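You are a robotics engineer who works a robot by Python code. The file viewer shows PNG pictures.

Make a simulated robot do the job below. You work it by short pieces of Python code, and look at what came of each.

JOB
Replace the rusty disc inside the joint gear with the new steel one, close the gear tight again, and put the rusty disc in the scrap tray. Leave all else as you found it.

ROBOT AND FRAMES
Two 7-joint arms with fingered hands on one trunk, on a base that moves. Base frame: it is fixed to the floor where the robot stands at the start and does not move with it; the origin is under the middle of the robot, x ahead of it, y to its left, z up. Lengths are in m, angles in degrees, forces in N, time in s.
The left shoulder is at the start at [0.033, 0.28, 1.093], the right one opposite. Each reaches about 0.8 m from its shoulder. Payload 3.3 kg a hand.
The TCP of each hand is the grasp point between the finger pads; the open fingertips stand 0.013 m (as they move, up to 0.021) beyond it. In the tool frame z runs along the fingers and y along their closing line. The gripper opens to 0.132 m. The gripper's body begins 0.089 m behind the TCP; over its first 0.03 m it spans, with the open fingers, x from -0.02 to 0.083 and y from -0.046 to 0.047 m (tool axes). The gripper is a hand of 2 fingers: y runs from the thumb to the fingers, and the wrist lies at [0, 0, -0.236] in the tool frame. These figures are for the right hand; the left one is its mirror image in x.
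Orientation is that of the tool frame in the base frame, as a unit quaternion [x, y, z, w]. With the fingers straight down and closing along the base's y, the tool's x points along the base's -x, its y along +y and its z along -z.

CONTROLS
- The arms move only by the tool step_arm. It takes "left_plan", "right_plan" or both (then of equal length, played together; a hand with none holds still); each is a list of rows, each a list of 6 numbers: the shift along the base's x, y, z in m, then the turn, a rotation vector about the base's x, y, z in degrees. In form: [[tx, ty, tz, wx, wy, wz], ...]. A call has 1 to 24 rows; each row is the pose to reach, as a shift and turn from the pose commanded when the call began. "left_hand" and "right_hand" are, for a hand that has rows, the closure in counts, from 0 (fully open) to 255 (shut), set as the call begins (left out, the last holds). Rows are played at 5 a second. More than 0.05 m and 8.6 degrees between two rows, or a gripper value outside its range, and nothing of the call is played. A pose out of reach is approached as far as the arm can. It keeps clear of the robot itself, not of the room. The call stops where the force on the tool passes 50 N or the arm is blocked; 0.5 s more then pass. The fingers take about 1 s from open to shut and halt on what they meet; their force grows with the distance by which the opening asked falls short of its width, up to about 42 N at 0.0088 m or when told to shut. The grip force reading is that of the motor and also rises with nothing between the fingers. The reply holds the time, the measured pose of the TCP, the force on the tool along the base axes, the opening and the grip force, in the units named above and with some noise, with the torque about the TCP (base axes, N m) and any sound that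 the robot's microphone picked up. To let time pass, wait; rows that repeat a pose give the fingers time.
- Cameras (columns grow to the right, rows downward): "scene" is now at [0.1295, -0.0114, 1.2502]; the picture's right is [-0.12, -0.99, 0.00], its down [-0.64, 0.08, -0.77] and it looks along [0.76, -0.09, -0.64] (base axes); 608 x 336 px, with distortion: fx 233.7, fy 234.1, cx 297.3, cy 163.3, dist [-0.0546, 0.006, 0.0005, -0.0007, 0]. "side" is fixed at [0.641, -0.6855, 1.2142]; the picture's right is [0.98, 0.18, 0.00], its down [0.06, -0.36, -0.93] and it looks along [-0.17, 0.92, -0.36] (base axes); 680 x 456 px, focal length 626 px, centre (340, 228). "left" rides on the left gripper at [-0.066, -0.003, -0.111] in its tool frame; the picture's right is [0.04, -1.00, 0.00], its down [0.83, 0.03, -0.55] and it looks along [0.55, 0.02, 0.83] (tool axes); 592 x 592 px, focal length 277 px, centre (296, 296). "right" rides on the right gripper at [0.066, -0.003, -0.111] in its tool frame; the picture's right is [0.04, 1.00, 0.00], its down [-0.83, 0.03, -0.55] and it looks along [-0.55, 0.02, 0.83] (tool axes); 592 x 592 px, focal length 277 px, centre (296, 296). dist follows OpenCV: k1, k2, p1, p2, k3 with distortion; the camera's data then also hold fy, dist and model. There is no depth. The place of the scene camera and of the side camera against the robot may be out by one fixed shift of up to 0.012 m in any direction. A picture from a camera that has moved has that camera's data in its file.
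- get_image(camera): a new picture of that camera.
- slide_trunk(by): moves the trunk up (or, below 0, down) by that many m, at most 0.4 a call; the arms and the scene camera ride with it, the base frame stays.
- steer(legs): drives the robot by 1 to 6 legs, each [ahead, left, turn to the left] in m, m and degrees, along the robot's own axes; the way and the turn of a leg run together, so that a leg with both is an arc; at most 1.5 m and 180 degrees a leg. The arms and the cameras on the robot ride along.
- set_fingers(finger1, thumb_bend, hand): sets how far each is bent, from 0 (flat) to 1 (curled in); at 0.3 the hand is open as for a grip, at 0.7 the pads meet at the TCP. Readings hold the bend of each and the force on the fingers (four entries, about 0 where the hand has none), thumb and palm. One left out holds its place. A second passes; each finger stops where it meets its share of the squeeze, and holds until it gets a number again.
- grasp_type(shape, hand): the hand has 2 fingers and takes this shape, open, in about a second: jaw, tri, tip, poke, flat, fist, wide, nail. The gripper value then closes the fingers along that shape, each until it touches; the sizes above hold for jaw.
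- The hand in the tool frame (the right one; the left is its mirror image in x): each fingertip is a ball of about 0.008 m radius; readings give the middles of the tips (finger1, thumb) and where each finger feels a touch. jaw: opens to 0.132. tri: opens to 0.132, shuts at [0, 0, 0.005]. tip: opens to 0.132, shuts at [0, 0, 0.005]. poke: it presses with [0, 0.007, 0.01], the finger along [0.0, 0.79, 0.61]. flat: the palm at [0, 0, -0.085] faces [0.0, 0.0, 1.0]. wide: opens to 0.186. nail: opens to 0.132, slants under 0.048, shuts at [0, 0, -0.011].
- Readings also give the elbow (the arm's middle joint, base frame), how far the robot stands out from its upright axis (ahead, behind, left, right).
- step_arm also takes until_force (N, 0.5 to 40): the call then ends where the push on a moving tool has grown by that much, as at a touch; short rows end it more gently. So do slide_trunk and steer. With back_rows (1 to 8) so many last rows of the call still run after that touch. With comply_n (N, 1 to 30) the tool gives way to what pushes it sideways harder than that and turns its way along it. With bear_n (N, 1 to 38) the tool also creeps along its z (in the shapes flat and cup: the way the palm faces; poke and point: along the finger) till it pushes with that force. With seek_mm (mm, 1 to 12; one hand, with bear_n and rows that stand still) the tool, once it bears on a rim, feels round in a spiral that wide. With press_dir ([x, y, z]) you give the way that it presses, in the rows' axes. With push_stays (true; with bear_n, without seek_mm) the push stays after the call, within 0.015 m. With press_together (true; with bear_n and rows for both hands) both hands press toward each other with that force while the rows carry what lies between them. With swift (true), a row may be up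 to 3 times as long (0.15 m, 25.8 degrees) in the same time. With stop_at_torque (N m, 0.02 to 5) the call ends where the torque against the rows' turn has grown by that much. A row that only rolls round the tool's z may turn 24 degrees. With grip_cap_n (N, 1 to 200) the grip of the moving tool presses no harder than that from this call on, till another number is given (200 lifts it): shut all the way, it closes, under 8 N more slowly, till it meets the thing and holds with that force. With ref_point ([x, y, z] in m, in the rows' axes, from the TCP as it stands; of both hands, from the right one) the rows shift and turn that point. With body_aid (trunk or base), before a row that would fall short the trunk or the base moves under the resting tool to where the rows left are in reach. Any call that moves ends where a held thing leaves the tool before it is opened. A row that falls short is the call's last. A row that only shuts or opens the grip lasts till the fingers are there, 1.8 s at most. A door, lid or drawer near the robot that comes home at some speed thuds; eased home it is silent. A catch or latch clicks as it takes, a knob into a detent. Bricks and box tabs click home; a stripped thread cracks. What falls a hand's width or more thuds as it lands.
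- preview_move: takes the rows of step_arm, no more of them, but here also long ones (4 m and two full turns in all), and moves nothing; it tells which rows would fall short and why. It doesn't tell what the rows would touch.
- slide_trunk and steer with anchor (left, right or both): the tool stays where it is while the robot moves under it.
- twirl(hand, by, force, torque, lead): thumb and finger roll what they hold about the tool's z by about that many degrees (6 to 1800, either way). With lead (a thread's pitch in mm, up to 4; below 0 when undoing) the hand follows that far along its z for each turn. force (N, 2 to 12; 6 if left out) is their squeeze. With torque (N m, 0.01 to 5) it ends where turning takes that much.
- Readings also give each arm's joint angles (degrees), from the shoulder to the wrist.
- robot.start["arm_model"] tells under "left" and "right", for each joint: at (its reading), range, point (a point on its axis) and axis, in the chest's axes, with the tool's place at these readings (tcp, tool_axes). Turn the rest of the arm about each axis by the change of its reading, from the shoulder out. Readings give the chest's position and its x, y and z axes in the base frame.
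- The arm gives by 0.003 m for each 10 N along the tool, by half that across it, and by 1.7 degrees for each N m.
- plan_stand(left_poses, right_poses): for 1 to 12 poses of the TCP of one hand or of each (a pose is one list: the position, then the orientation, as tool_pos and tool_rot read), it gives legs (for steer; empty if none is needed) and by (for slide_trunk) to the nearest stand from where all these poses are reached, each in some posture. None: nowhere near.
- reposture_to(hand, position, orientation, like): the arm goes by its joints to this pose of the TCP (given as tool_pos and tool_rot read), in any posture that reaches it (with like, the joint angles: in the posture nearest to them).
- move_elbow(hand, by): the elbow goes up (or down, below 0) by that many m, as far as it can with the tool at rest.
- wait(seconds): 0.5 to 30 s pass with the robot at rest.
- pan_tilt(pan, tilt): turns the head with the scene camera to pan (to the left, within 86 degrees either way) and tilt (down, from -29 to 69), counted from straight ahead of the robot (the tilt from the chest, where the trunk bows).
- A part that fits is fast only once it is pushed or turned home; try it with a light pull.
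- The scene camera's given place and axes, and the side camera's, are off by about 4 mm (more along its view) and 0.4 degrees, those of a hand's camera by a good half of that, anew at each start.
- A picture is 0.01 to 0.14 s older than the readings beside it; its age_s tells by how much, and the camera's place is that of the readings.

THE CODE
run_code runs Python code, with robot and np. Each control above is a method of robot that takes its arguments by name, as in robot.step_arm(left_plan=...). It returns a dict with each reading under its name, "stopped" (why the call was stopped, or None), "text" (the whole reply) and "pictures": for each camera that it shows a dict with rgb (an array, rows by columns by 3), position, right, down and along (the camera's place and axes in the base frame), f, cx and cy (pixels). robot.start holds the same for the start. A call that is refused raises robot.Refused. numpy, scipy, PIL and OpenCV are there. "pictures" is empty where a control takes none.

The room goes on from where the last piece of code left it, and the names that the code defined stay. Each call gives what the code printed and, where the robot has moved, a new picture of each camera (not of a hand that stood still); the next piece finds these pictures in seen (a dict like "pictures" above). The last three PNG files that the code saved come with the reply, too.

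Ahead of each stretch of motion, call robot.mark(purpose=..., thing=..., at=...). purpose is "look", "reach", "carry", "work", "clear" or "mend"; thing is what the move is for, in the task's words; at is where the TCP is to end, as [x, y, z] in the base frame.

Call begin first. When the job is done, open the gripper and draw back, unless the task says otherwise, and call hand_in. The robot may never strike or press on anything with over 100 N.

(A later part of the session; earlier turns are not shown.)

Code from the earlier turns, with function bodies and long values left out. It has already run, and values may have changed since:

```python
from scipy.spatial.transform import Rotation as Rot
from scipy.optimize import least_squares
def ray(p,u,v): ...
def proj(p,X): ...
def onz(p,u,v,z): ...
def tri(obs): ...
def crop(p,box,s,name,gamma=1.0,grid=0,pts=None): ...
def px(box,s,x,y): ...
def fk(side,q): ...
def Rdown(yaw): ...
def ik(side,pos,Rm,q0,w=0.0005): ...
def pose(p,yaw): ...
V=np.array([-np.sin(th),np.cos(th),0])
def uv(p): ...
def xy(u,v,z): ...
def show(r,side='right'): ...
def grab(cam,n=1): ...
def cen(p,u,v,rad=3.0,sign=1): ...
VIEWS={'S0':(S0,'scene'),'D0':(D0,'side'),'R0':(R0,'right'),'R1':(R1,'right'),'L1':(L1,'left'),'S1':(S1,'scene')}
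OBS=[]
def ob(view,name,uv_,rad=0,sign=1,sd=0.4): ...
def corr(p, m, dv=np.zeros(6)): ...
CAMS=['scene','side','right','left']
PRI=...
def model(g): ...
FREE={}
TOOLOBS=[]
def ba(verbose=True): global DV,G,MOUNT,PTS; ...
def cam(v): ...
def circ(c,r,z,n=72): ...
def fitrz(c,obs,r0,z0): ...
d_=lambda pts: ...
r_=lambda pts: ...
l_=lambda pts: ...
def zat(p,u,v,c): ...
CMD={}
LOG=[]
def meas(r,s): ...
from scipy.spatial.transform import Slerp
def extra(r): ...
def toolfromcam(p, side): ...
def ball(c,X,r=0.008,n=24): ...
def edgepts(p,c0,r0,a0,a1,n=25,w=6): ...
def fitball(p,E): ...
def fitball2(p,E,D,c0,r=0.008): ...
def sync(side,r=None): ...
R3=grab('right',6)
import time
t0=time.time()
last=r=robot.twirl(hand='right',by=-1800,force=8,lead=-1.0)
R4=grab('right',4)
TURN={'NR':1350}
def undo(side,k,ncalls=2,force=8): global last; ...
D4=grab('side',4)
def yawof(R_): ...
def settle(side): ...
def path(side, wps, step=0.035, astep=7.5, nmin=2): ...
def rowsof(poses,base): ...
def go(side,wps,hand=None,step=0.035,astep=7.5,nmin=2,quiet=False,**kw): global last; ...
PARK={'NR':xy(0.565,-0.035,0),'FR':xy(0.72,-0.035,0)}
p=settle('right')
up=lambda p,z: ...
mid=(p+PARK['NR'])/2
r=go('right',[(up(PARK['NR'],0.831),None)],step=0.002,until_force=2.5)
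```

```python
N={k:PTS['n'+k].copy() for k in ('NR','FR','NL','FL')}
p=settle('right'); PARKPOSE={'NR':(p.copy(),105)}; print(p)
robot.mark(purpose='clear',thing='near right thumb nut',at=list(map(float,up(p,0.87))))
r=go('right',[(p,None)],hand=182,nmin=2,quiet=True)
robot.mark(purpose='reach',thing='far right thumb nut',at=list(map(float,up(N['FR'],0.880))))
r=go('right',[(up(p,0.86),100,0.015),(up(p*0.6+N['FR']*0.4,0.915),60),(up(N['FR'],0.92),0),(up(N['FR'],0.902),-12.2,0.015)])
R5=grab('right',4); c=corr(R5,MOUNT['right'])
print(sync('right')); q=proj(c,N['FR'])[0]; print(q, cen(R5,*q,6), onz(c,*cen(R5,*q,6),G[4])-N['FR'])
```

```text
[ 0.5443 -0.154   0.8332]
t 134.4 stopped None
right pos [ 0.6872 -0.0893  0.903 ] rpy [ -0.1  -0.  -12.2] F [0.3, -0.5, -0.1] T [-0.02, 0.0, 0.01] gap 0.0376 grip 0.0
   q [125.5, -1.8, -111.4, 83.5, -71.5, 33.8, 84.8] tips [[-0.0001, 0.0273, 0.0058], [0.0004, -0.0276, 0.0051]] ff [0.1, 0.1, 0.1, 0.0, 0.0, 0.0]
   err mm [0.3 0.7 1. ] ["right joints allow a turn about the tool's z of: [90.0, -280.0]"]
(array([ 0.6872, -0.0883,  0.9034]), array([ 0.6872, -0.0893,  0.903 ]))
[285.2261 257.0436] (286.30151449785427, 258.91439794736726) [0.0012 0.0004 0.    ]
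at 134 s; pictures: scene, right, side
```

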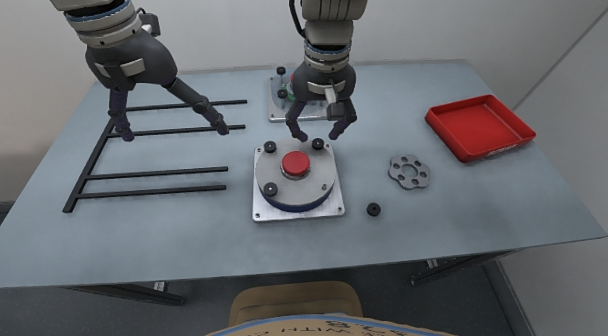

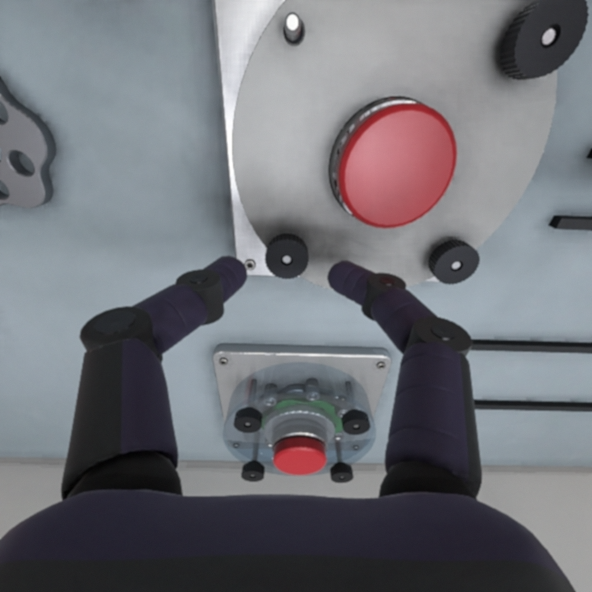

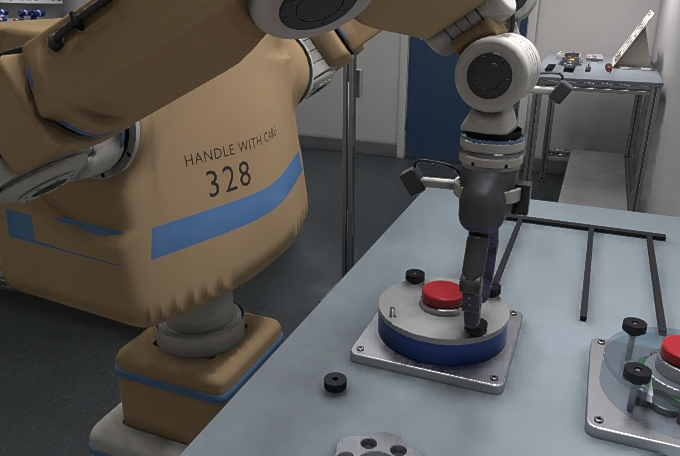

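```python
crop(R5,(205,335,400,490),6,'a.png',0.8,10)
def aim(side,X,rad=6,n=3):
    # shift of the tool (x,y) that brings it over the bright stud tip near X
    p=grab(side,n); c=corr(p,MOUNT[side]); q=cen(p,*proj(c,X)[0],rad)
    Xe=onz(c,*q,X[2]); tp,_=toolfromcam(p,side); d=Xe-tp; d[2]=0
    print('aim',q,np.round(d*1000,1)); return d
d=aim('right',N['FR']); p=CMD['right'][0]+d
r=go('right',[(up(p,0.892),None),(up(p,0.880),None)],step=0.01)
robot.mark(purpose='work',thing='far right thumb nut: undo',at=list(map(float,up(p,0.888))))
undo('right','FR',3,force=10)
```

```text
aim (286.2982404158063, 258.90964113865255) [ 0.8 -1.4  0. ]
t 135.5 stopped None
right pos [ 0.6888 -0.0901  0.8798] rpy [ -0.1  -0.1 -12.2] F [0.0, 0.6, 2.0] T [0.07, -0.03, -0.02] gap 0.0373 grip 0.1
   q [122.5, -1.3, -112.0, 84.6, -70.1, 30.4, 85.7] tips [[-0.0001, 0.0273, 0.0058], [0.0004, -0.0276, 0.0051]] ff [3.2, 0.1, 0.1, 0.0, 0.0, 0.0]
   err mm [ 0.8  0.1 -0.2] ["right joints allow a turn about the tool's z of: [90.0, -280.0]"]
t 200.4 stopped None
right pos [ 0.6868 -0.0908  0.8817] rpy [   0.3   -1.2 -111.6] F [0.5, 1.0, -0.6] T [-0.04, -0.01, -0.04] gap 0.029 grip 0.0
   q [133.8, -7.2, -130.1, 88.9, -46.1, 40.5, -163.2] tips [[-0.0003, 0.0228, 0.0046], [0.0, -0.0242, 0.0051]] ff [0.0, 0.0, 0.0, 0.1, 0.0, 0.1]
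['fingers rolled: -980.0', 'strokes: 8'] total 980.0 76
t 242.6 stopped it has come off its thread and is still held
right pos [ 0.6875 -0.0898  0.8896] rpy [   0.2   -1.5 -111.2] F [-0.1, 0.0, -0.7] T [0.05, -0.03, 0.0] gap 0.0189 grip 10.4
   q [132.0, -6.2, -125.7, 87.1, -53.4, 39.8, -167.3] tips [[0.0003, 0.017, 0.0047], [-0.0003, -0.0169, 0.0035]] ff [9.7, 0.1, 0.0, 0.1, 9.6, 0.0]
['fingers rolled: -540.0', 'strokes: 4', 'stopped: it has come off its thread and is still held'] total 1520.0 20
at 243 s; pictures: scene, right, side, a.png
```

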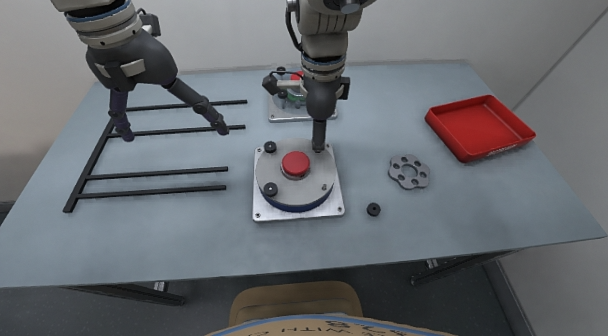

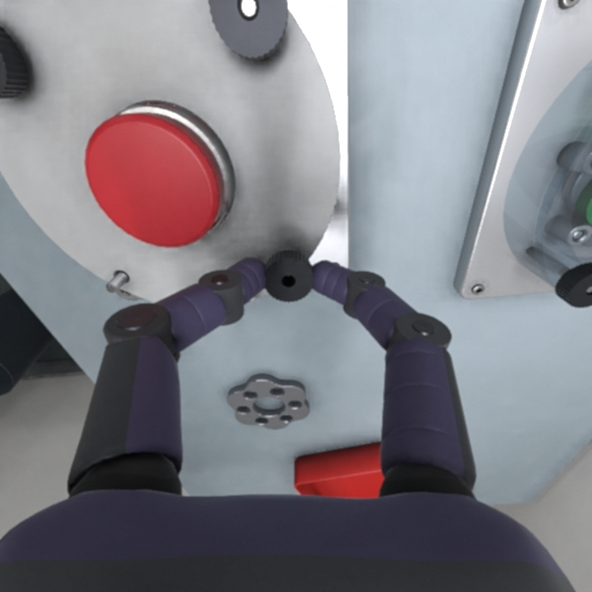

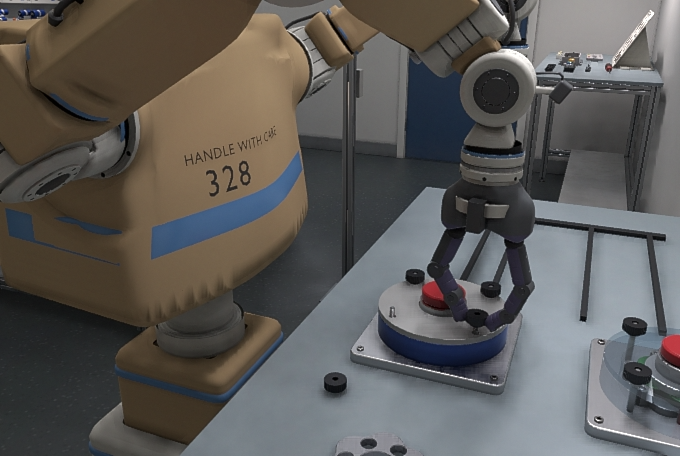

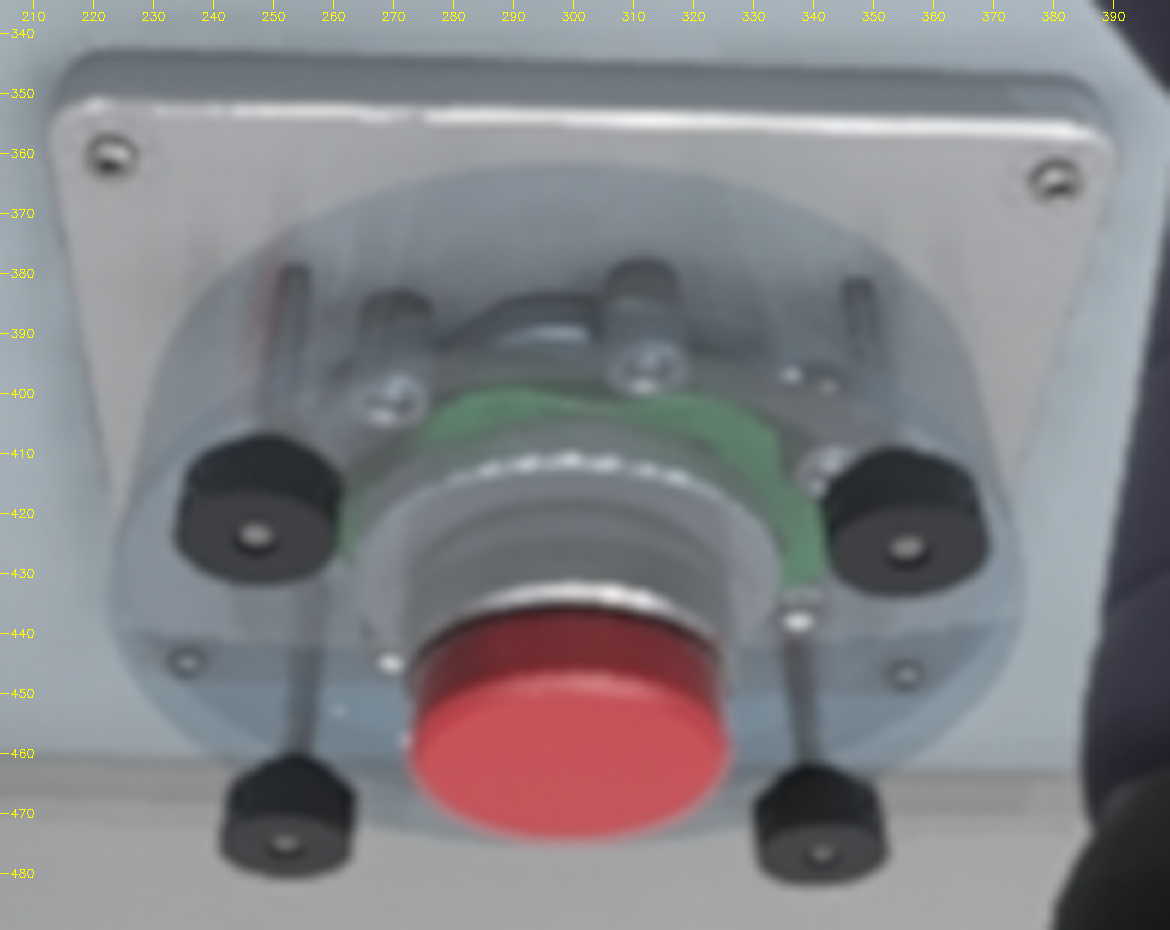

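```python
p=settle('right'); print(p)
robot.mark(purpose='carry',thing='far right thumb nut',at=list(map(float,up(PARK['FR'],0.835))))
mid=(p+PARK['FR'])/2
r=go('right',[(up(p,0.904),None,0.008),(up(mid,0.91),190),(up(PARK['FR'],0.88),135),(up(PARK['FR'],0.842),105,0.02)],grip_cap_n=12)
r=go('right',[(up(PARK['FR'],0.831),None)],step=0.002,until_force=2.5)
```

```text
[ 0.6874 -0.0898  0.8886]
t 248.5 stopped None
right pos [ 0.6976 -0.1887  0.8418] rpy [  0.3  -0.2 104.9] F [-0.3, -0.4, -0.4] T [0.0, 0.0, 0.02] gap 0.0188 grip 12.0
   q [117.4, 12.7, -116.0, 88.2, -70.2, 23.8, -42.8] tips [[0.0003, 0.017, 0.0047], [0.0003, -0.0165, 0.0051]] ff [10.7, 0.0, 0.1, 0.0, 10.8, 0.1]
   err mm [ 1.6 -1.1 -0.2] ["right joints allow a turn about the tool's z of: [220.0, -140.0]"]
t 250.5 stopped stopped in row 8 (right hand): the force on the tool changed by as much as was asked; the commanded pose now lies on the row's line, as far along as the tool got
right pos [ 0.6948 -0.1872  0.8345] rpy [  0.2  -0.1 105.1] F [1.0, -0.9, 0.0] T [0.0, -0.07, 0.02] gap 0.0189 grip 12.0
   q [116.4, 12.8, -116.1, 88.6, -69.7, 22.6, -42.5] tips [[0.0003, 0.017, 0.0047], [0.0005, -0.0163, 0.0043]] ff [11.3, 0.0, 0.1, 0.1, 12.8, 0.0]
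   err mm [-1.2  0.4  3.5] ["right joints allow a turn about the tool's z of: [220.0, -140.0]", "stopped in row 8 (right hand): the force on the tool changed by as much as was asked; the commanded pose now lies on the row's line, as far along as the tool got"]
at 250 s; pictures: scene, right, side
```

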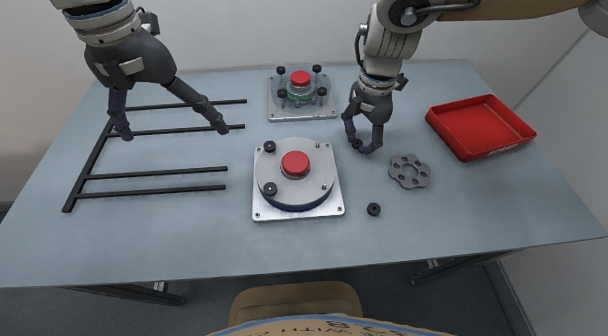

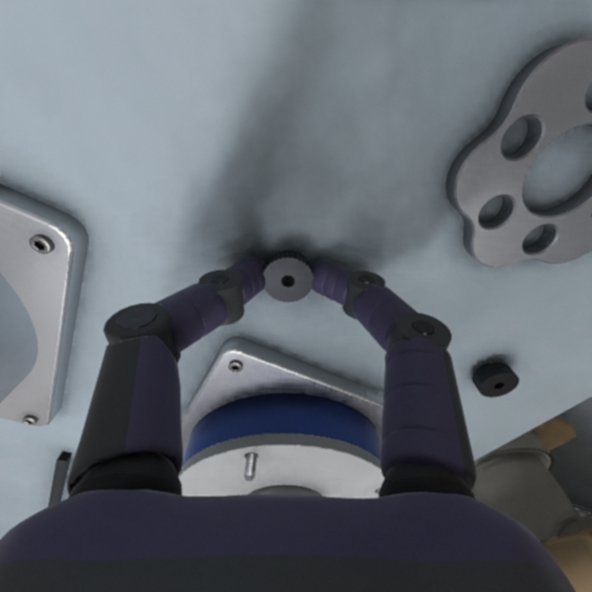

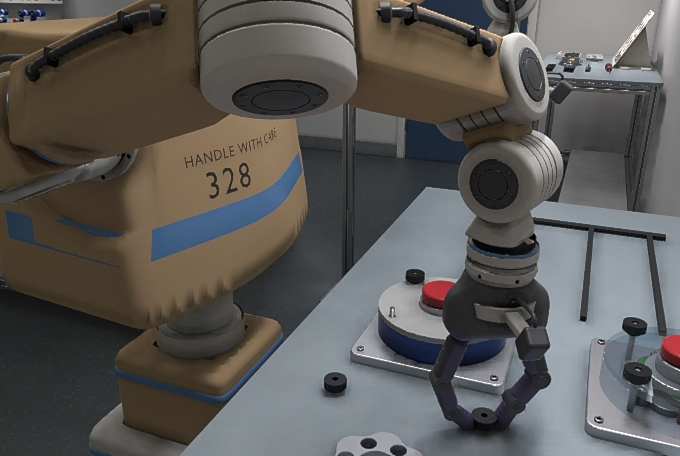

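```python
def go2(lw,rw,lh=None,rh=None,**kw):
    global last
    pl=path('left',lw);pr=path('right',rw); n=max(len(pl),len(pr))
    pl=path('left',lw,nmin=n);pr=path('right',rw,nmin=n)
    nch=int(np.ceil(n/24)); k=int(np.ceil(n/nch))
    for i in range(0,n,k):
        a=dict(left_plan=rowsof(pl[i:i+k],CMD['left']),right_plan=rowsof(pr[i:i+k],CMD['right']))
        if i==0 and lh is not None: a['left_hand']=int(lh)
        if i==0 and rh is not None: a['right_hand']=int(rh)
        last=robot.step_arm(**a,**kw); LOG.append(last)
        if last['stopped']:
            for s_ in ('left','right'): CMD[s_]=meas(last,s_)
            break
        CMD['left']=pl[i:i+k][-1];CMD['right']=pr[i:i+k][-1]
    show(last,'both'); print(extra(last)); return last
p=settle('right'); PARKPOSE['FR']=(p.copy(),105); print(p)
R6=grab('right',4)
robot.mark(purpose='clear',thing='far right thumb nut',at=list(map(float,up(p,0.87))))
r=go('right',[(p,None)],hand=182,nmin=2,quiet=True)
CMD['left']=(np.array([0.7055,0.143,0.9653]),Rdown(-12.2))
RSTAND=xy(0.64,-0.10,0.97)
robot.mark(purpose='reach',thing='far left thumb nut',at=list(map(float,up(N['FL'],0.881))))
robot.grasp_type(shape='tip',hand='left')
r=go2([(up(N['FL'],0.945)+0.03*V,-12.2),(up(N['FL'],0.93),-12.2,0.02),(up(N['FL'],0.904),-12.2,0.01)],[(up(p,0.86),100,0.015),(up((p+RSTAND)/2,0.93),50),(RSTAND,-12.2)],lh=180)
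```

```text
[ 0.6949 -0.1873  0.8344]
t 258.0 stopped None
left pos [0.7063 0.0018 0.9045] rpy [  0.1   0.1 -12.2] F [-1.2, 0.0, 0.0] T [0.02, -0.01, -0.01] gap 0.0385 grip 0.0
   q [127.6, -10.4, -115.1, 75.6, -67.5, 39.8, -93.4] tips [[-0.0003, 0.0269, 0.0055], [0.0005, -0.0276, 0.0052]] ff [0.0, 0.1, 0.0, 0.1, 0.0, 0.0]
right pos [ 0.6036 -0.2344  0.9709] rpy [ -0.    0.2 -12.1] F [-0.3, 0.0, 0.4] T [0.0, -0.03, -0.01] gap 0.0372 grip 0.1
   q [144.7, 27.5, -117.8, 112.3, -71.7, 40.3, 80.1] tips [[-0.0009, 0.0272, 0.0046], [0.0005, -0.0263, 0.0051]] ff [0.0, 0.0, 0.0, 0.0, 0.1, 0.0]
["left joints allow a turn about the tool's z of: [90.0, -270.0]", "right joints allow a turn about the tool's z of: [90.0, -260.0]"]
at 258 s; pictures: scene, right, left, side
```

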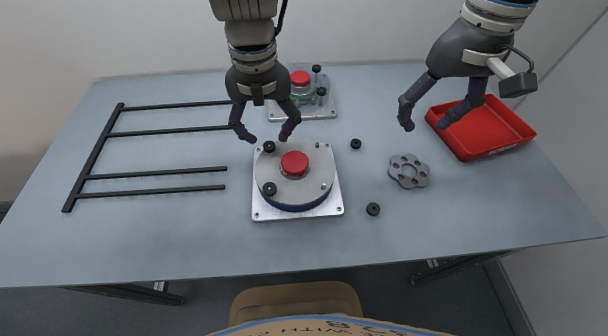

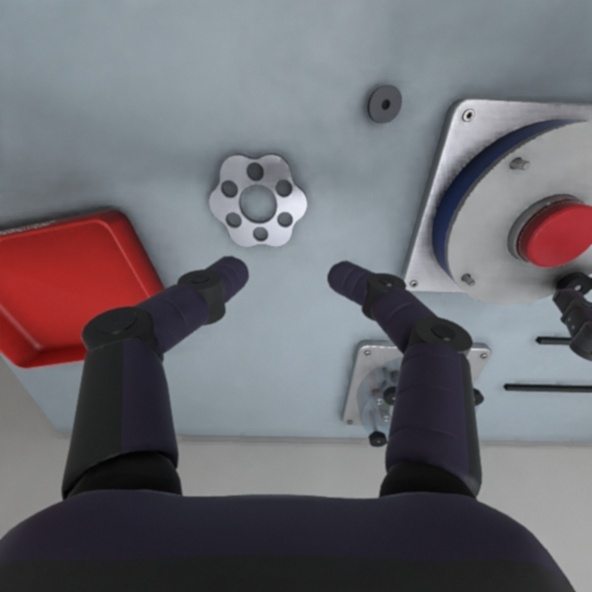

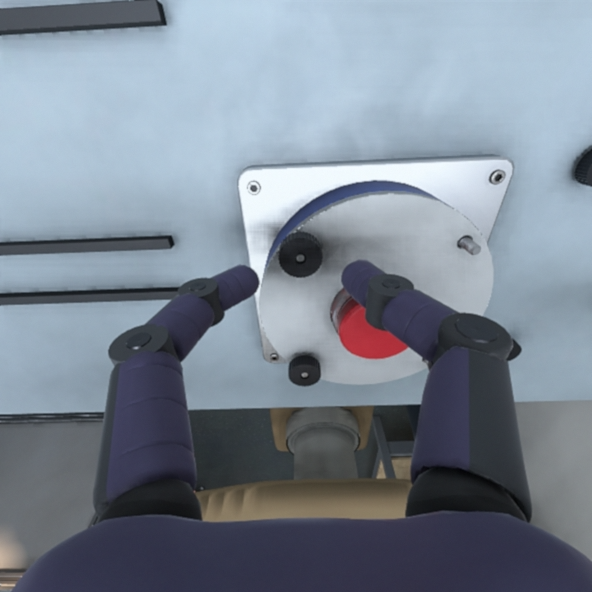

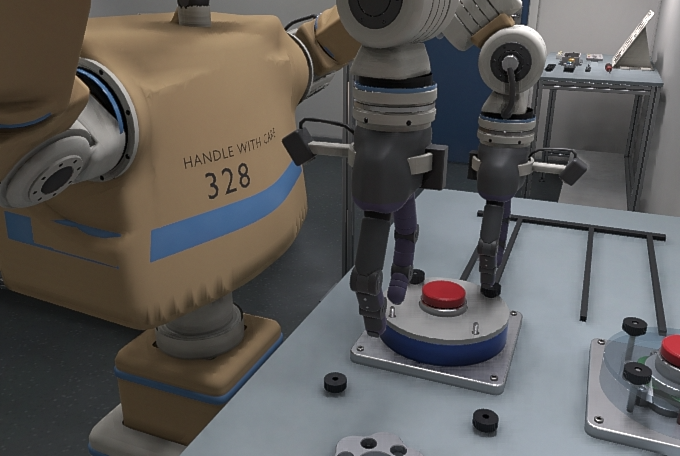

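```python
L2=grab('left',6); R7=grab('right',6); D5=grab('side',4)
VIEWS['L2']=(L2,'left'); VIEWS['R5']=(R5,'right')
c=corr(L2,MOUNT['left'])
for k,rad,sg in [('nFL',5.5,1),('nNL',4,1),('bFL',4,-1),('bFR',4,-1),('bNL',2.5,-1)]:
    q=proj(c,PTS[k])[0]; ob('L2',k,q,rad=rad,sign=sg,sd=0.4 if k[0]=='n' else 0.7); print(k,q,OBS[-1][2])
c=corr(R5,MOUNT['right'])
for k,rad,sg in [('nFR',6,1),('nFL',6,1),('nNL',9,1),('bFR',2.5,-1)]:
    q=proj(c,PTS[k])[0]; ob('R5',k,q,rad=rad,sign=sg,sd=0.4 if k[0]=='n' else 0.7); print(k,q,OBS[-1][2])
def addtips(v,side,tips,cs):
    p=VIEWS[v][0]; tp,tR=toolfromcam(p,side)
    for t,(c0,a0,a1) in zip(tips,cs):
        X=tp+tR.apply(t); D=np.linalg.norm(X-p['position'])
        E=edgepts(p,c0,16.5,a0,a1,w=3.5); c,e=fitball2(p,E,D,c0); print(v,c,e,'diff',c-proj(p,X)[0]); TOOLOBS.append((v,X,c,0.8))
addtips('L2','left',[(0,0.0271,0.0051),(0,-0.0275,0.0051)],[((242,281),-90,50),((358,276),130,270)])
import inspect
src_sd=0.0008
def ba(verbose=True):
    global G,PTS,MOUNT,DV
    vn=list(VIEWS); fn=list(FREE)
    def un(x):
        g=x[:7]; M={c:x[7+9*i:16+9*i] for i,c in enumerate(CAMS)}; o=43
        D={v:x[o+6*i:o+6*i+6] for i,v in enumerate(vn)}; o+=6*len(vn)
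        P=model(g); P.update({n:x[o+3*i:o+3*i+3] for i,n in enumerate(fn)})
        return g,M,D,P
    def f(x):
        g,M,D,P=un(x); C={v:corr(VIEWS[v][0],M[VIEWS[v][1]],D[v]) for v in vn}; r=[]
        for v,n,p_,sd in OBS: r+=list((proj(C[v],P[n])[0]-p_)/sd)
        for v,X,p_,sd in TOOLOBS: r+=list((proj(corr(VIEWS[v][0],M[VIEWS[v][1]]),X)[0]-p_)/sd)
        for c in CAMS: r+=list(M[c]/np.array(PRI[c]))
        for v in vn: r+=list(D[v]/np.array([.0008,.0008,.0005]+[.0012]*3))
        return np.array(r)
    x0=np.r_[G,np.zeros(36+6*len(vn)),np.concatenate([FREE[n] for n in fn]) if fn else []]
    s=least_squares(f,x0,x_scale=1e-3)
    G,MOUNT,DV,PTS=un(s.x)
    cov=np.linalg.inv(s.jac.T@s.jac)
    if verbose:
        print('G',G,'ang',np.degrees(G[2]),'sd',np.sqrt(np.diag(cov))[:7],'rms',np.sqrt(np.mean(s.fun[:2*len(OBS)]**2)))
        for c in CAMS: print(c,MOUNT[c][:6]*1000)
        for v in vn: print(v,np.round(DV[v]*1000,1),end='; ')
        print()
        for n in PTS:
            if n[0]!='b': print(n,PTS[n])
    return s
s=ba()
crop(D5,(310,360,510,445),6,'a.png',0.7,10)
crop(R7,(195,140,320,260),8,'b.png',1,10)
```

```text
nFL [299.8271 258.1128] [299.7369 257.5855]
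nNL [304.2354 374.4923] [304.061 374.247]
bFL [253.4398 187.9761] [253.2172 188.0266]
bFR [496.888  177.3494] [498.0729 177.2336]
bNL [274.0476 357.1137] [273.9936 358.0586]
nFR [285.2261 257.0436] [286.3015 258.9144]
nFL [454.3879 263.0549] [455.6308 264.7646]
nNL [546.5546  33.3248] [548.2122  35.9892]
bFR [248.7465 263.0415] [249.3596 265.1325]
L2 [241.8097 281.6851] 0.10443135018314043 diff [2.9659 2.7989]
L2 [357.9074 277.6205] 0.10735482943153773 diff [5.7386 2.5176]
G [ 0.6515 -0.0346 -0.2128  0.0659  0.8787  0.1045  0.8349] ang -12.1921735293973 sd [0.0004 0.0004 0.0018 0.0002 0.0005 0.0003 0.0006] rms 0.32824065548566844
scene [ 0.1316 -0.8102 -0.8756 -0.7937  1.0071  5.3863]
side [ 0.9054  0.3326 -1.5237 -1.0581  4.7961 -0.7786]
right [ 3.5182  0.1926 -0.59   -4.4463  4.2041  2.2337]
left [-1.7095 -1.6758  1.9407 -2.8391 -2.0381  0.148 ]
S0 [-0.1 -0.1 -0.  -0.   0.2 -0.1]; D0 [ 0.  -0.   0.  -0.  -0.1 -0.1]; R0 [ 0.2  0.4 -0.   0.2 -0.   0.3]; R1 [ 0.7 -0.3  0.1 -0.  -0.6 -0.5]; L1 [-0.5  0.6  0.1  0.3  0.5 -0.1]; S1 [ 0.2  0.   0.   0.1 -0.2 -0.1]; R2 [ 0.4  0.6  0.2  0.3 -0.3  0.1]; R3 [-0.  -1.1  0.1 -0.2  0.   0.2]; L2 [-0.2  0.1 -0.   0.3 -0.   0. ]; R5 [-0.6 -0.3 -0.4 -0.1  0.4 -0.1]; 
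nFL [0.7068 0.001  0.8787]
nNL [0.6158 0.0207 0.8787]
nNR [ 0.5961 -0.0703  0.8787]
nFR [ 0.6872 -0.09    0.8787]
at 258 s; pictures: a.png, b.png
```

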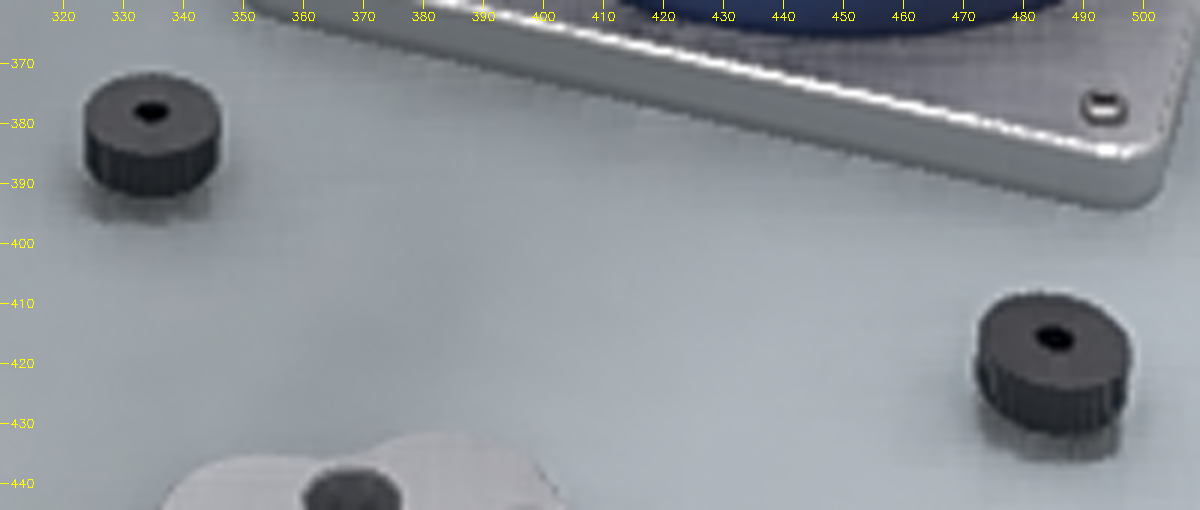

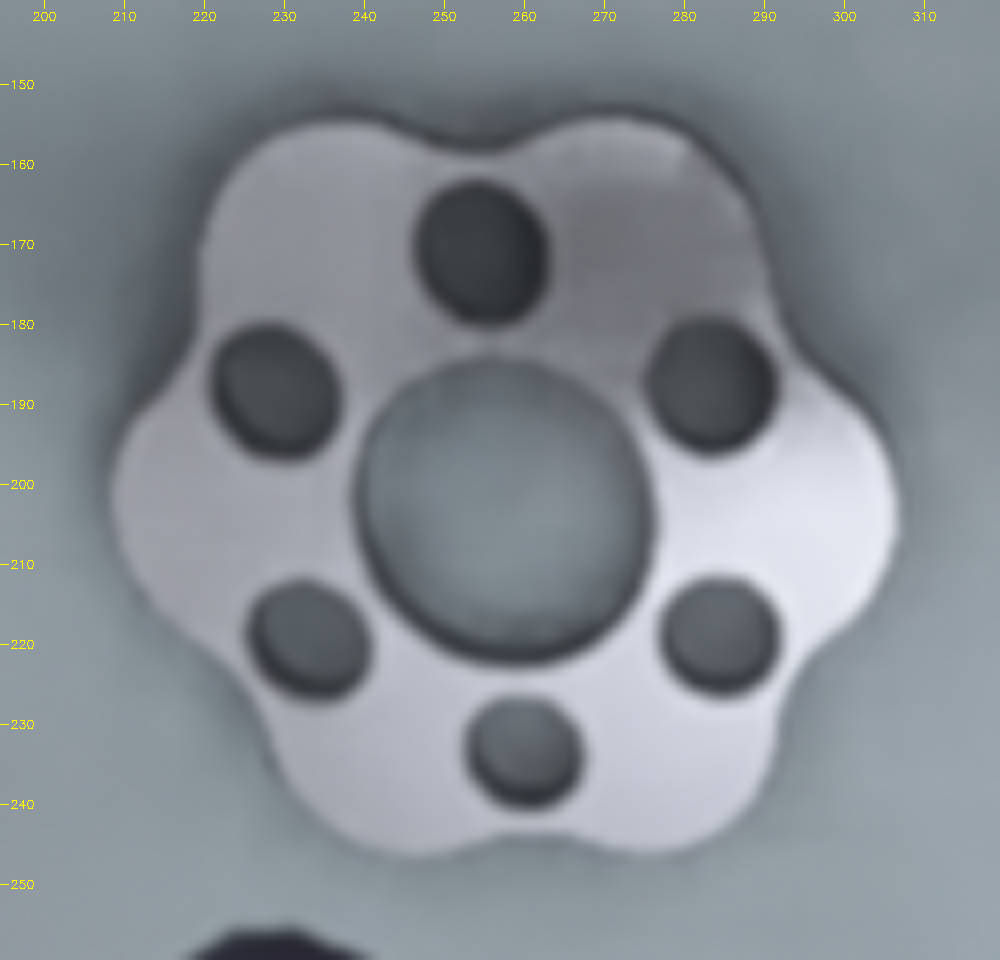

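```python
N={k:PTS['n'+k].copy() for k in ('NR','FR','NL','FL')}
print(sync('left'))
d=aim('left',N['FL']); p=CMD['left'][0]+d
r=go('left',[(up(p,0.893),None),(up(p,0.881),None)],step=0.01)
robot.mark(purpose='work',thing='far left thumb nut: undo',at=list(map(float,up(p,0.889))))
undo('left','FL',3,force=10)
```

```text
(array([0.7062, 0.0017, 0.9052]), array([0.7063, 0.0018, 0.9045]))
aim (299.73475202421, 257.58907329008576) [ 0.9 -0.8  0. ]
t 259.3 stopped None
left pos [0.7075 0.0019 0.882 ] rpy [  0.1   0.1 -12.2] F [-0.4, 0.4, 0.0] T [0.06, -0.02, -0.01] gap 0.0385 grip 0.0
   q [124.6, -10.3, -115.8, 76.5, -66.1, 36.7, -92.4] tips [[-0.0003, 0.0269, 0.0055], [0.0005, -0.0276, 0.0052]] ff [0.0, 0.0, 0.1, 0.0, 0.0, 0.0]
   err mm [0.4 0.9 1. ] ["left joints allow a turn about the tool's z of: [70.0, -270.0]"]
t 324.6 stopped None
left pos [0.7073 0.0019 0.8839] rpy [  -0.6   -0.2 -122.3] F [0.7, 0.2, 0.6] T [0.02, -0.01, -0.01] gap 0.0281 grip 0.1
   q [115.3, -9.6, -101.0, 68.3, -84.6, 25.6, 146.9] tips [[-0.0006, 0.0221, 0.0053], [-0.0004, -0.0229, 0.0049]] ff [0.0, 0.0, 0.0, 0.0, 0.0, 0.0]
['fingers rolled: -970.0', 'strokes: 6'] total 970.0 49
t 393.2 stopped it has come off its thread and is still held
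left pos [0.7058 0.0007 0.8902] rpy [  -0.2    0.1 -121.9] F [0.7, -0.3, -0.5] T [-0.01, 0.03, 0.02] gap 0.0174 grip 11.1
   q [118.3, -9.6, -104.6, 70.7, -80.7, 29.1, 149.8] tips [[0.0, 0.017, 0.0051], [-0.0004, -0.0166, 0.0045]] ff [10.0, 0.1, 0.0, 0.0, 9.9, 0.0]
['fingers rolled: -540.0', 'strokes: 7', 'stopped: it has come off its thread and is still held'] total 1510.0 30
at 393 s; pictures: scene, left, side
```

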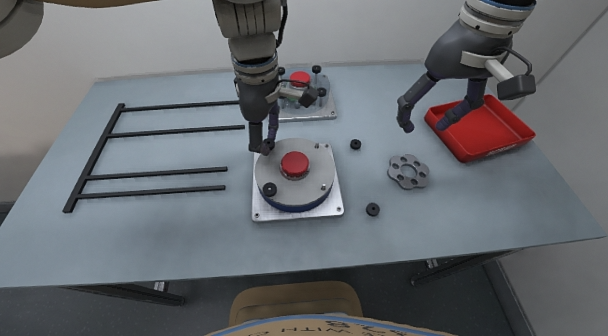

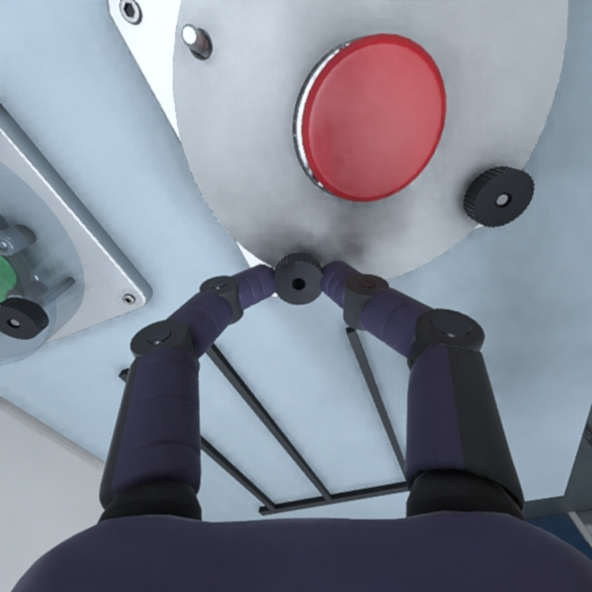

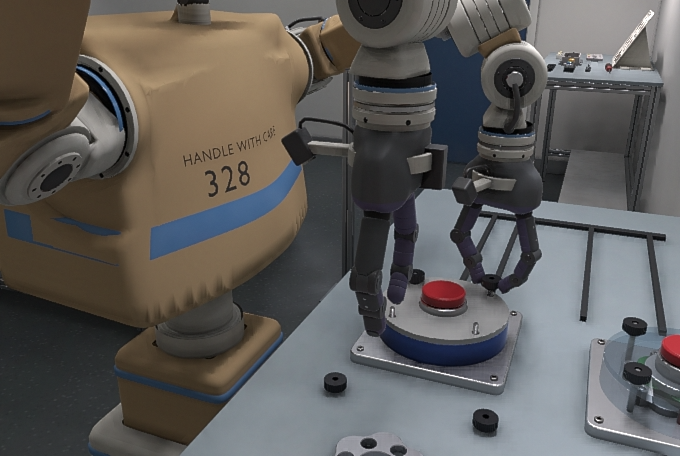

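```python
PARK['FL']=xy(0.555,0.315,0); PARK['NL']=xy(0.555,0.245,0)
p=settle('left'); print(p)
robot.mark(purpose='carry',thing='far left thumb nut',at=list(map(float,up(PARK['FL'],0.835))))
mid=(p+PARK['FL'])/2
r=go('left',[(up(p,0.905),None,0.008),(up(mid,0.915),190),(up(PARK['FL'],0.88),135),(up(PARK['FL'],0.843),105,0.02)],grip_cap_n=12)
r=go('left',[(up(PARK['FL'],0.831),None)],step=0.002,until_force=2.5)
```

```text
[0.7062 0.0005 0.8901]
t 398.9 stopped None
left pos [0.6095 0.1907 0.8443] rpy [  0.2  -0.  105.1] F [-0.5, 0.5, -1.2] T [0.01, -0.01, 0.0] gap 0.0172 grip 12.3
   q [126.0, 24.8, -112.2, 138.9, -63.1, 13.5, 48.9] tips [[0.0, 0.017, 0.0051], [-0.0004, -0.0166, 0.0045]] ff [12.3, 0.1, 0.0, 0.0, 12.2, 0.1]
   err mm [0.1 1.2 1.3] ["left joints allow a turn about the tool's z of: [220.0, -120.0]"]
t 400.9 stopped stopped in row 7 (left hand): the force on the tool changed by as much as was asked; the commanded pose now lies on the row's line, as far along as the tool got
left pos [0.6112 0.1914 0.8338] rpy [  0.2  -0.  105.1] F [0.3, 0.6, 0.5] T [0.05, 0.03, 0.02] gap 0.0175 grip 12.4
   q [124.4, 24.4, -113.0, 138.6, -63.1, 11.6, 48.6] tips [[0.0, 0.017, 0.0051], [-0.0001, -0.0159, 0.0052]] ff [13.4, 0.0, 0.1, 0.1, 13.0, 0.0]
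   err mm [1.8 1.9 2.8] ["left joints allow a turn about the tool's z of: [220.0, -120.0]", "stopped in row 7 (left hand): the force on the tool changed by as much as was asked; the commanded pose now lies on the row's line, as far along as the tool got"]
at 401 s; pictures: scene, left, side
```

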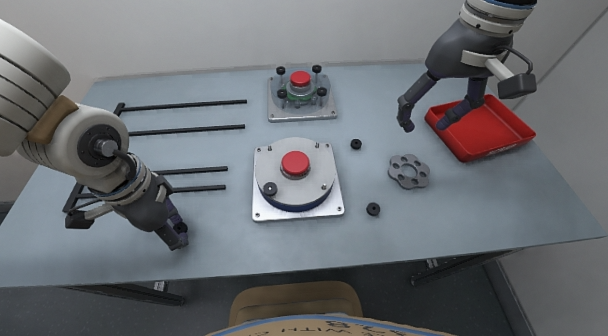

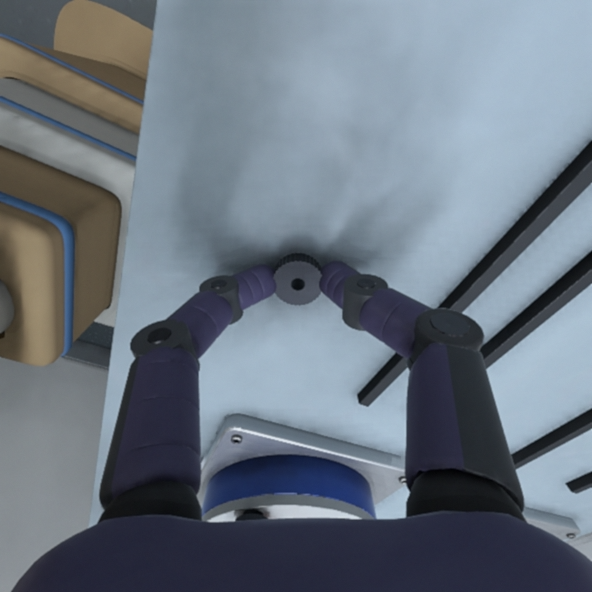

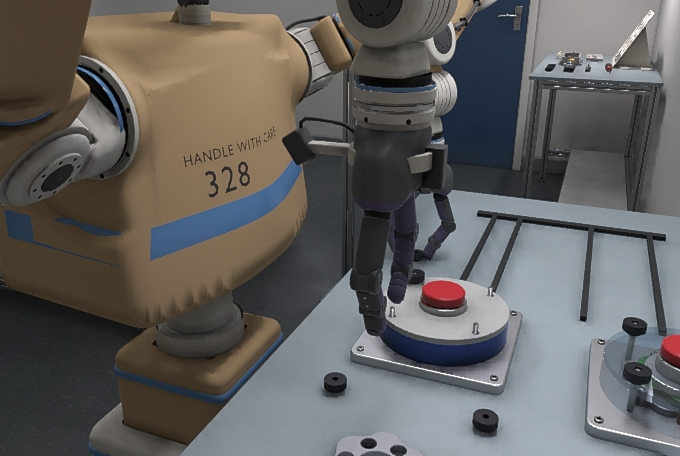

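```python
p=settle('left'); PARKPOSE['FL']=(p.copy(),105); print(p)
robot.mark(purpose='clear',thing='far left thumb nut',at=list(map(float,up(p,0.87))))
r=go('left',[(p,None)],hand=181,nmin=2,quiet=True)
robot.mark(purpose='reach',thing='near left thumb nut',at=list(map(float,up(N['NL'],0.881))))
r=go('left',[(up(p,0.86),100,0.015),(up(p*0.6+N['NL']*0.4,0.915),60),(up(N['NL'],0.92),0),(up(N['NL'],0.903),-12.2,0.015)])
print(sync('left'))
d=aim('left',N['NL']); p=CMD['left'][0]+d
assert np.linalg.norm(d)<0.005
r=go('left',[(up(p,0.893),None),(up(p,0.8808),None)],step=0.01)
robot.mark(purpose='work',thing='near left thumb nut: undo',at=list(map(float,up(p,0.889))))
undo('left','NL',3,force=10)
```

```text
[0.6101 0.1905 0.8344]
t 407.0 stopped None
left pos [0.6155 0.0197 0.9045] rpy [  0.   -0.1 -12.3] F [0.1, -0.4, 0.1] T [0.0, 0.05, -0.01] gap 0.0382 grip 0.1
   q [136.5, -5.8, -111.2, 104.2, -53.7, 34.8, -66.6] tips [[-0.0004, 0.0272, 0.0052], [-0.0013, -0.0277, 0.0048]] ff [0.0, 0.1, 0.0, 0.0, 0.1, 0.0]
   err mm [-0.3 -1.   1.5] ["left joints allow a turn about the tool's z of: [120.0, -240.0]"]
(array([0.6164, 0.0211, 0.9039]), array([0.6155, 0.0197, 0.9045]))
aim (296.9034732143467, 259.7927726244267) [0.7 0.8 0. ]
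t 408.2 stopped None
left pos [0.6169 0.0217 0.8799] rpy [ -0.1  -0.2 -12.3] F [-0.4, 0.1, 1.5] T [-0.02, 0.02, 0.01] gap 0.0382 grip 0.1
   q [133.4, -6.5, -112.7, 105.1, -52.8, 30.8, -66.0] tips [[-0.0004, 0.0272, 0.0052], [0.0001, -0.0263, 0.0038]] ff [0.0, 0.0, 0.0, 0.0, 1.8, 0.0]
   err mm [ 0.3  0.5 -0.9] ["left joints allow a turn about the tool's z of: [120.0, -240.0]"]
t 446.4 stopped it has come off its thread and is still held
left pos [0.6152 0.0227 0.8904] rpy [ 0.1  0.3 27.7] F [-0.7, 1.2, -0.6] T [-0.01, 0.02, -0.04] gap 0.0147 grip 10.0
   q [138.2, -7.0, -116.1, 105.4, -46.6, 34.6, -24.5] tips [[-0.0009, 0.013, 0.0045], [0.0004, -0.0116, 0.0026]] ff [6.9, 0.0, 0.1, 0.0, 6.0, 0.1]
['heard: pop', 'fingers rolled: -220.0', 'strokes: 3', 'stopped: it has come off its thread and is still held'] total 220.0 114
at 446 s; pictures: scene, left, side
```

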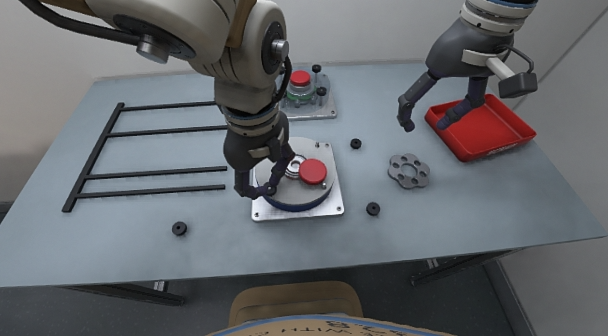

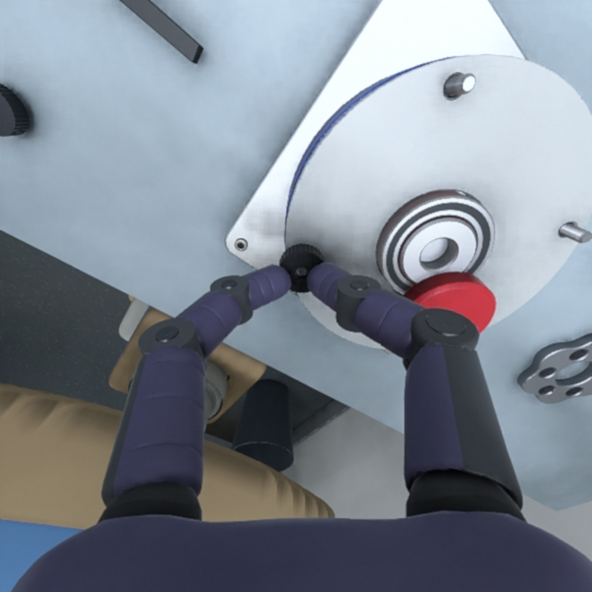

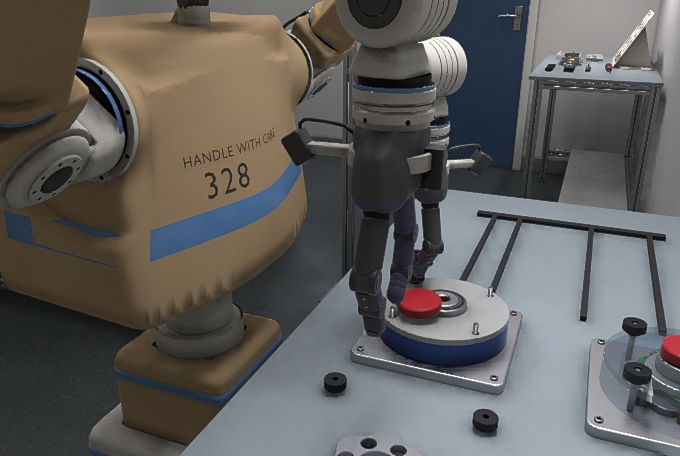

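```python
print(last['text'])
L3=grab('left',6); R8=grab('right',6); D6=grab('side',6); S2=grab('scene',6)
crop(L3,(250,160,520,360),5,'a.png',0.9,10)
crop(D6,(370,245,520,360),8,'b.png',0.8,10)
crop(R8,(420,100,592,310),6,'c.png',0.9,10)
```

```text
t: 446.4
left_tool_pos: [0.6152, 0.0227, 0.8904]
left_tool_rot: [-0.239, 0.971, 0.0, -0.003]
left_wrist_force: [-0.7, 1.2, -0.6]
left_torque: [-0.01, 0.02, -0.04]
left_finger_gap: 0.0147
left_finger_force: 10.0
left_shape: tip
left_bend: [0.68, 0.66]
left_finger forces: [6.9, 0.0, 0.1, 0.0, 6.0, 0.1]
left_fingertips: [[-0.0009, 0.013, 0.0045], [0.0004, -0.0116, 0.0026]]
left_touch: [[0.0017, 0.0105, 0.0121], [-0.0017, -0.0128, 0.0119]]
left_joint angles: [138.2, -7.0, -116.1, 105.4, -46.6, 34.6, -24.5]
left_elbow: [0.5945, 0.2251, 1.2824]
right_tool_pos: [0.6037, -0.2336, 0.9708]
right_tool_rot: [0.105, 0.994, 0.0, -0.002]
right_wrist_force: [-0.1, -0.4, 0.1]
right_torque: [0.0, 0.0, -0.01]
right_finger_gap: 0.0372
right_finger_force: 0.0
right_shape: tip
right_bend: [0.59, 0.59]
right_finger forces: [0.0, 0.0, 0.0, 0.0, 0.1, 0.1]
right_fingertips: [[-0.0009, 0.0272, 0.0046], [0.0005, -0.0263, 0.0051]]
right_joint angles: [144.6, 27.5, -117.9, 112.3, -71.7, 40.3, 80.1]
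right_elbow: [0.431, -0.3665, 1.2891]
trunk travel left (down, up): [-0.373, 0.388]
robot x, y, heading: [0.3015, 0.0603, -12.0]
stands out: [0.4, 0.289, 0.337, 0.462]
chest position: [0.3209, 0.0573, 1.0901]
chest axes: [[0.9752, -0.2108, -0.0678], [0.2113, 0.9774, 0.001], [0.066, -0.0153, 0.9977]]
head pan, tilt: [-4.0, 55.0]
heard: pop
fingers rolled: -220.0
strokes: 3
stopped: it has come off its thread and is still held
at 446 s; pictures: a.png, b.png, c.png
```

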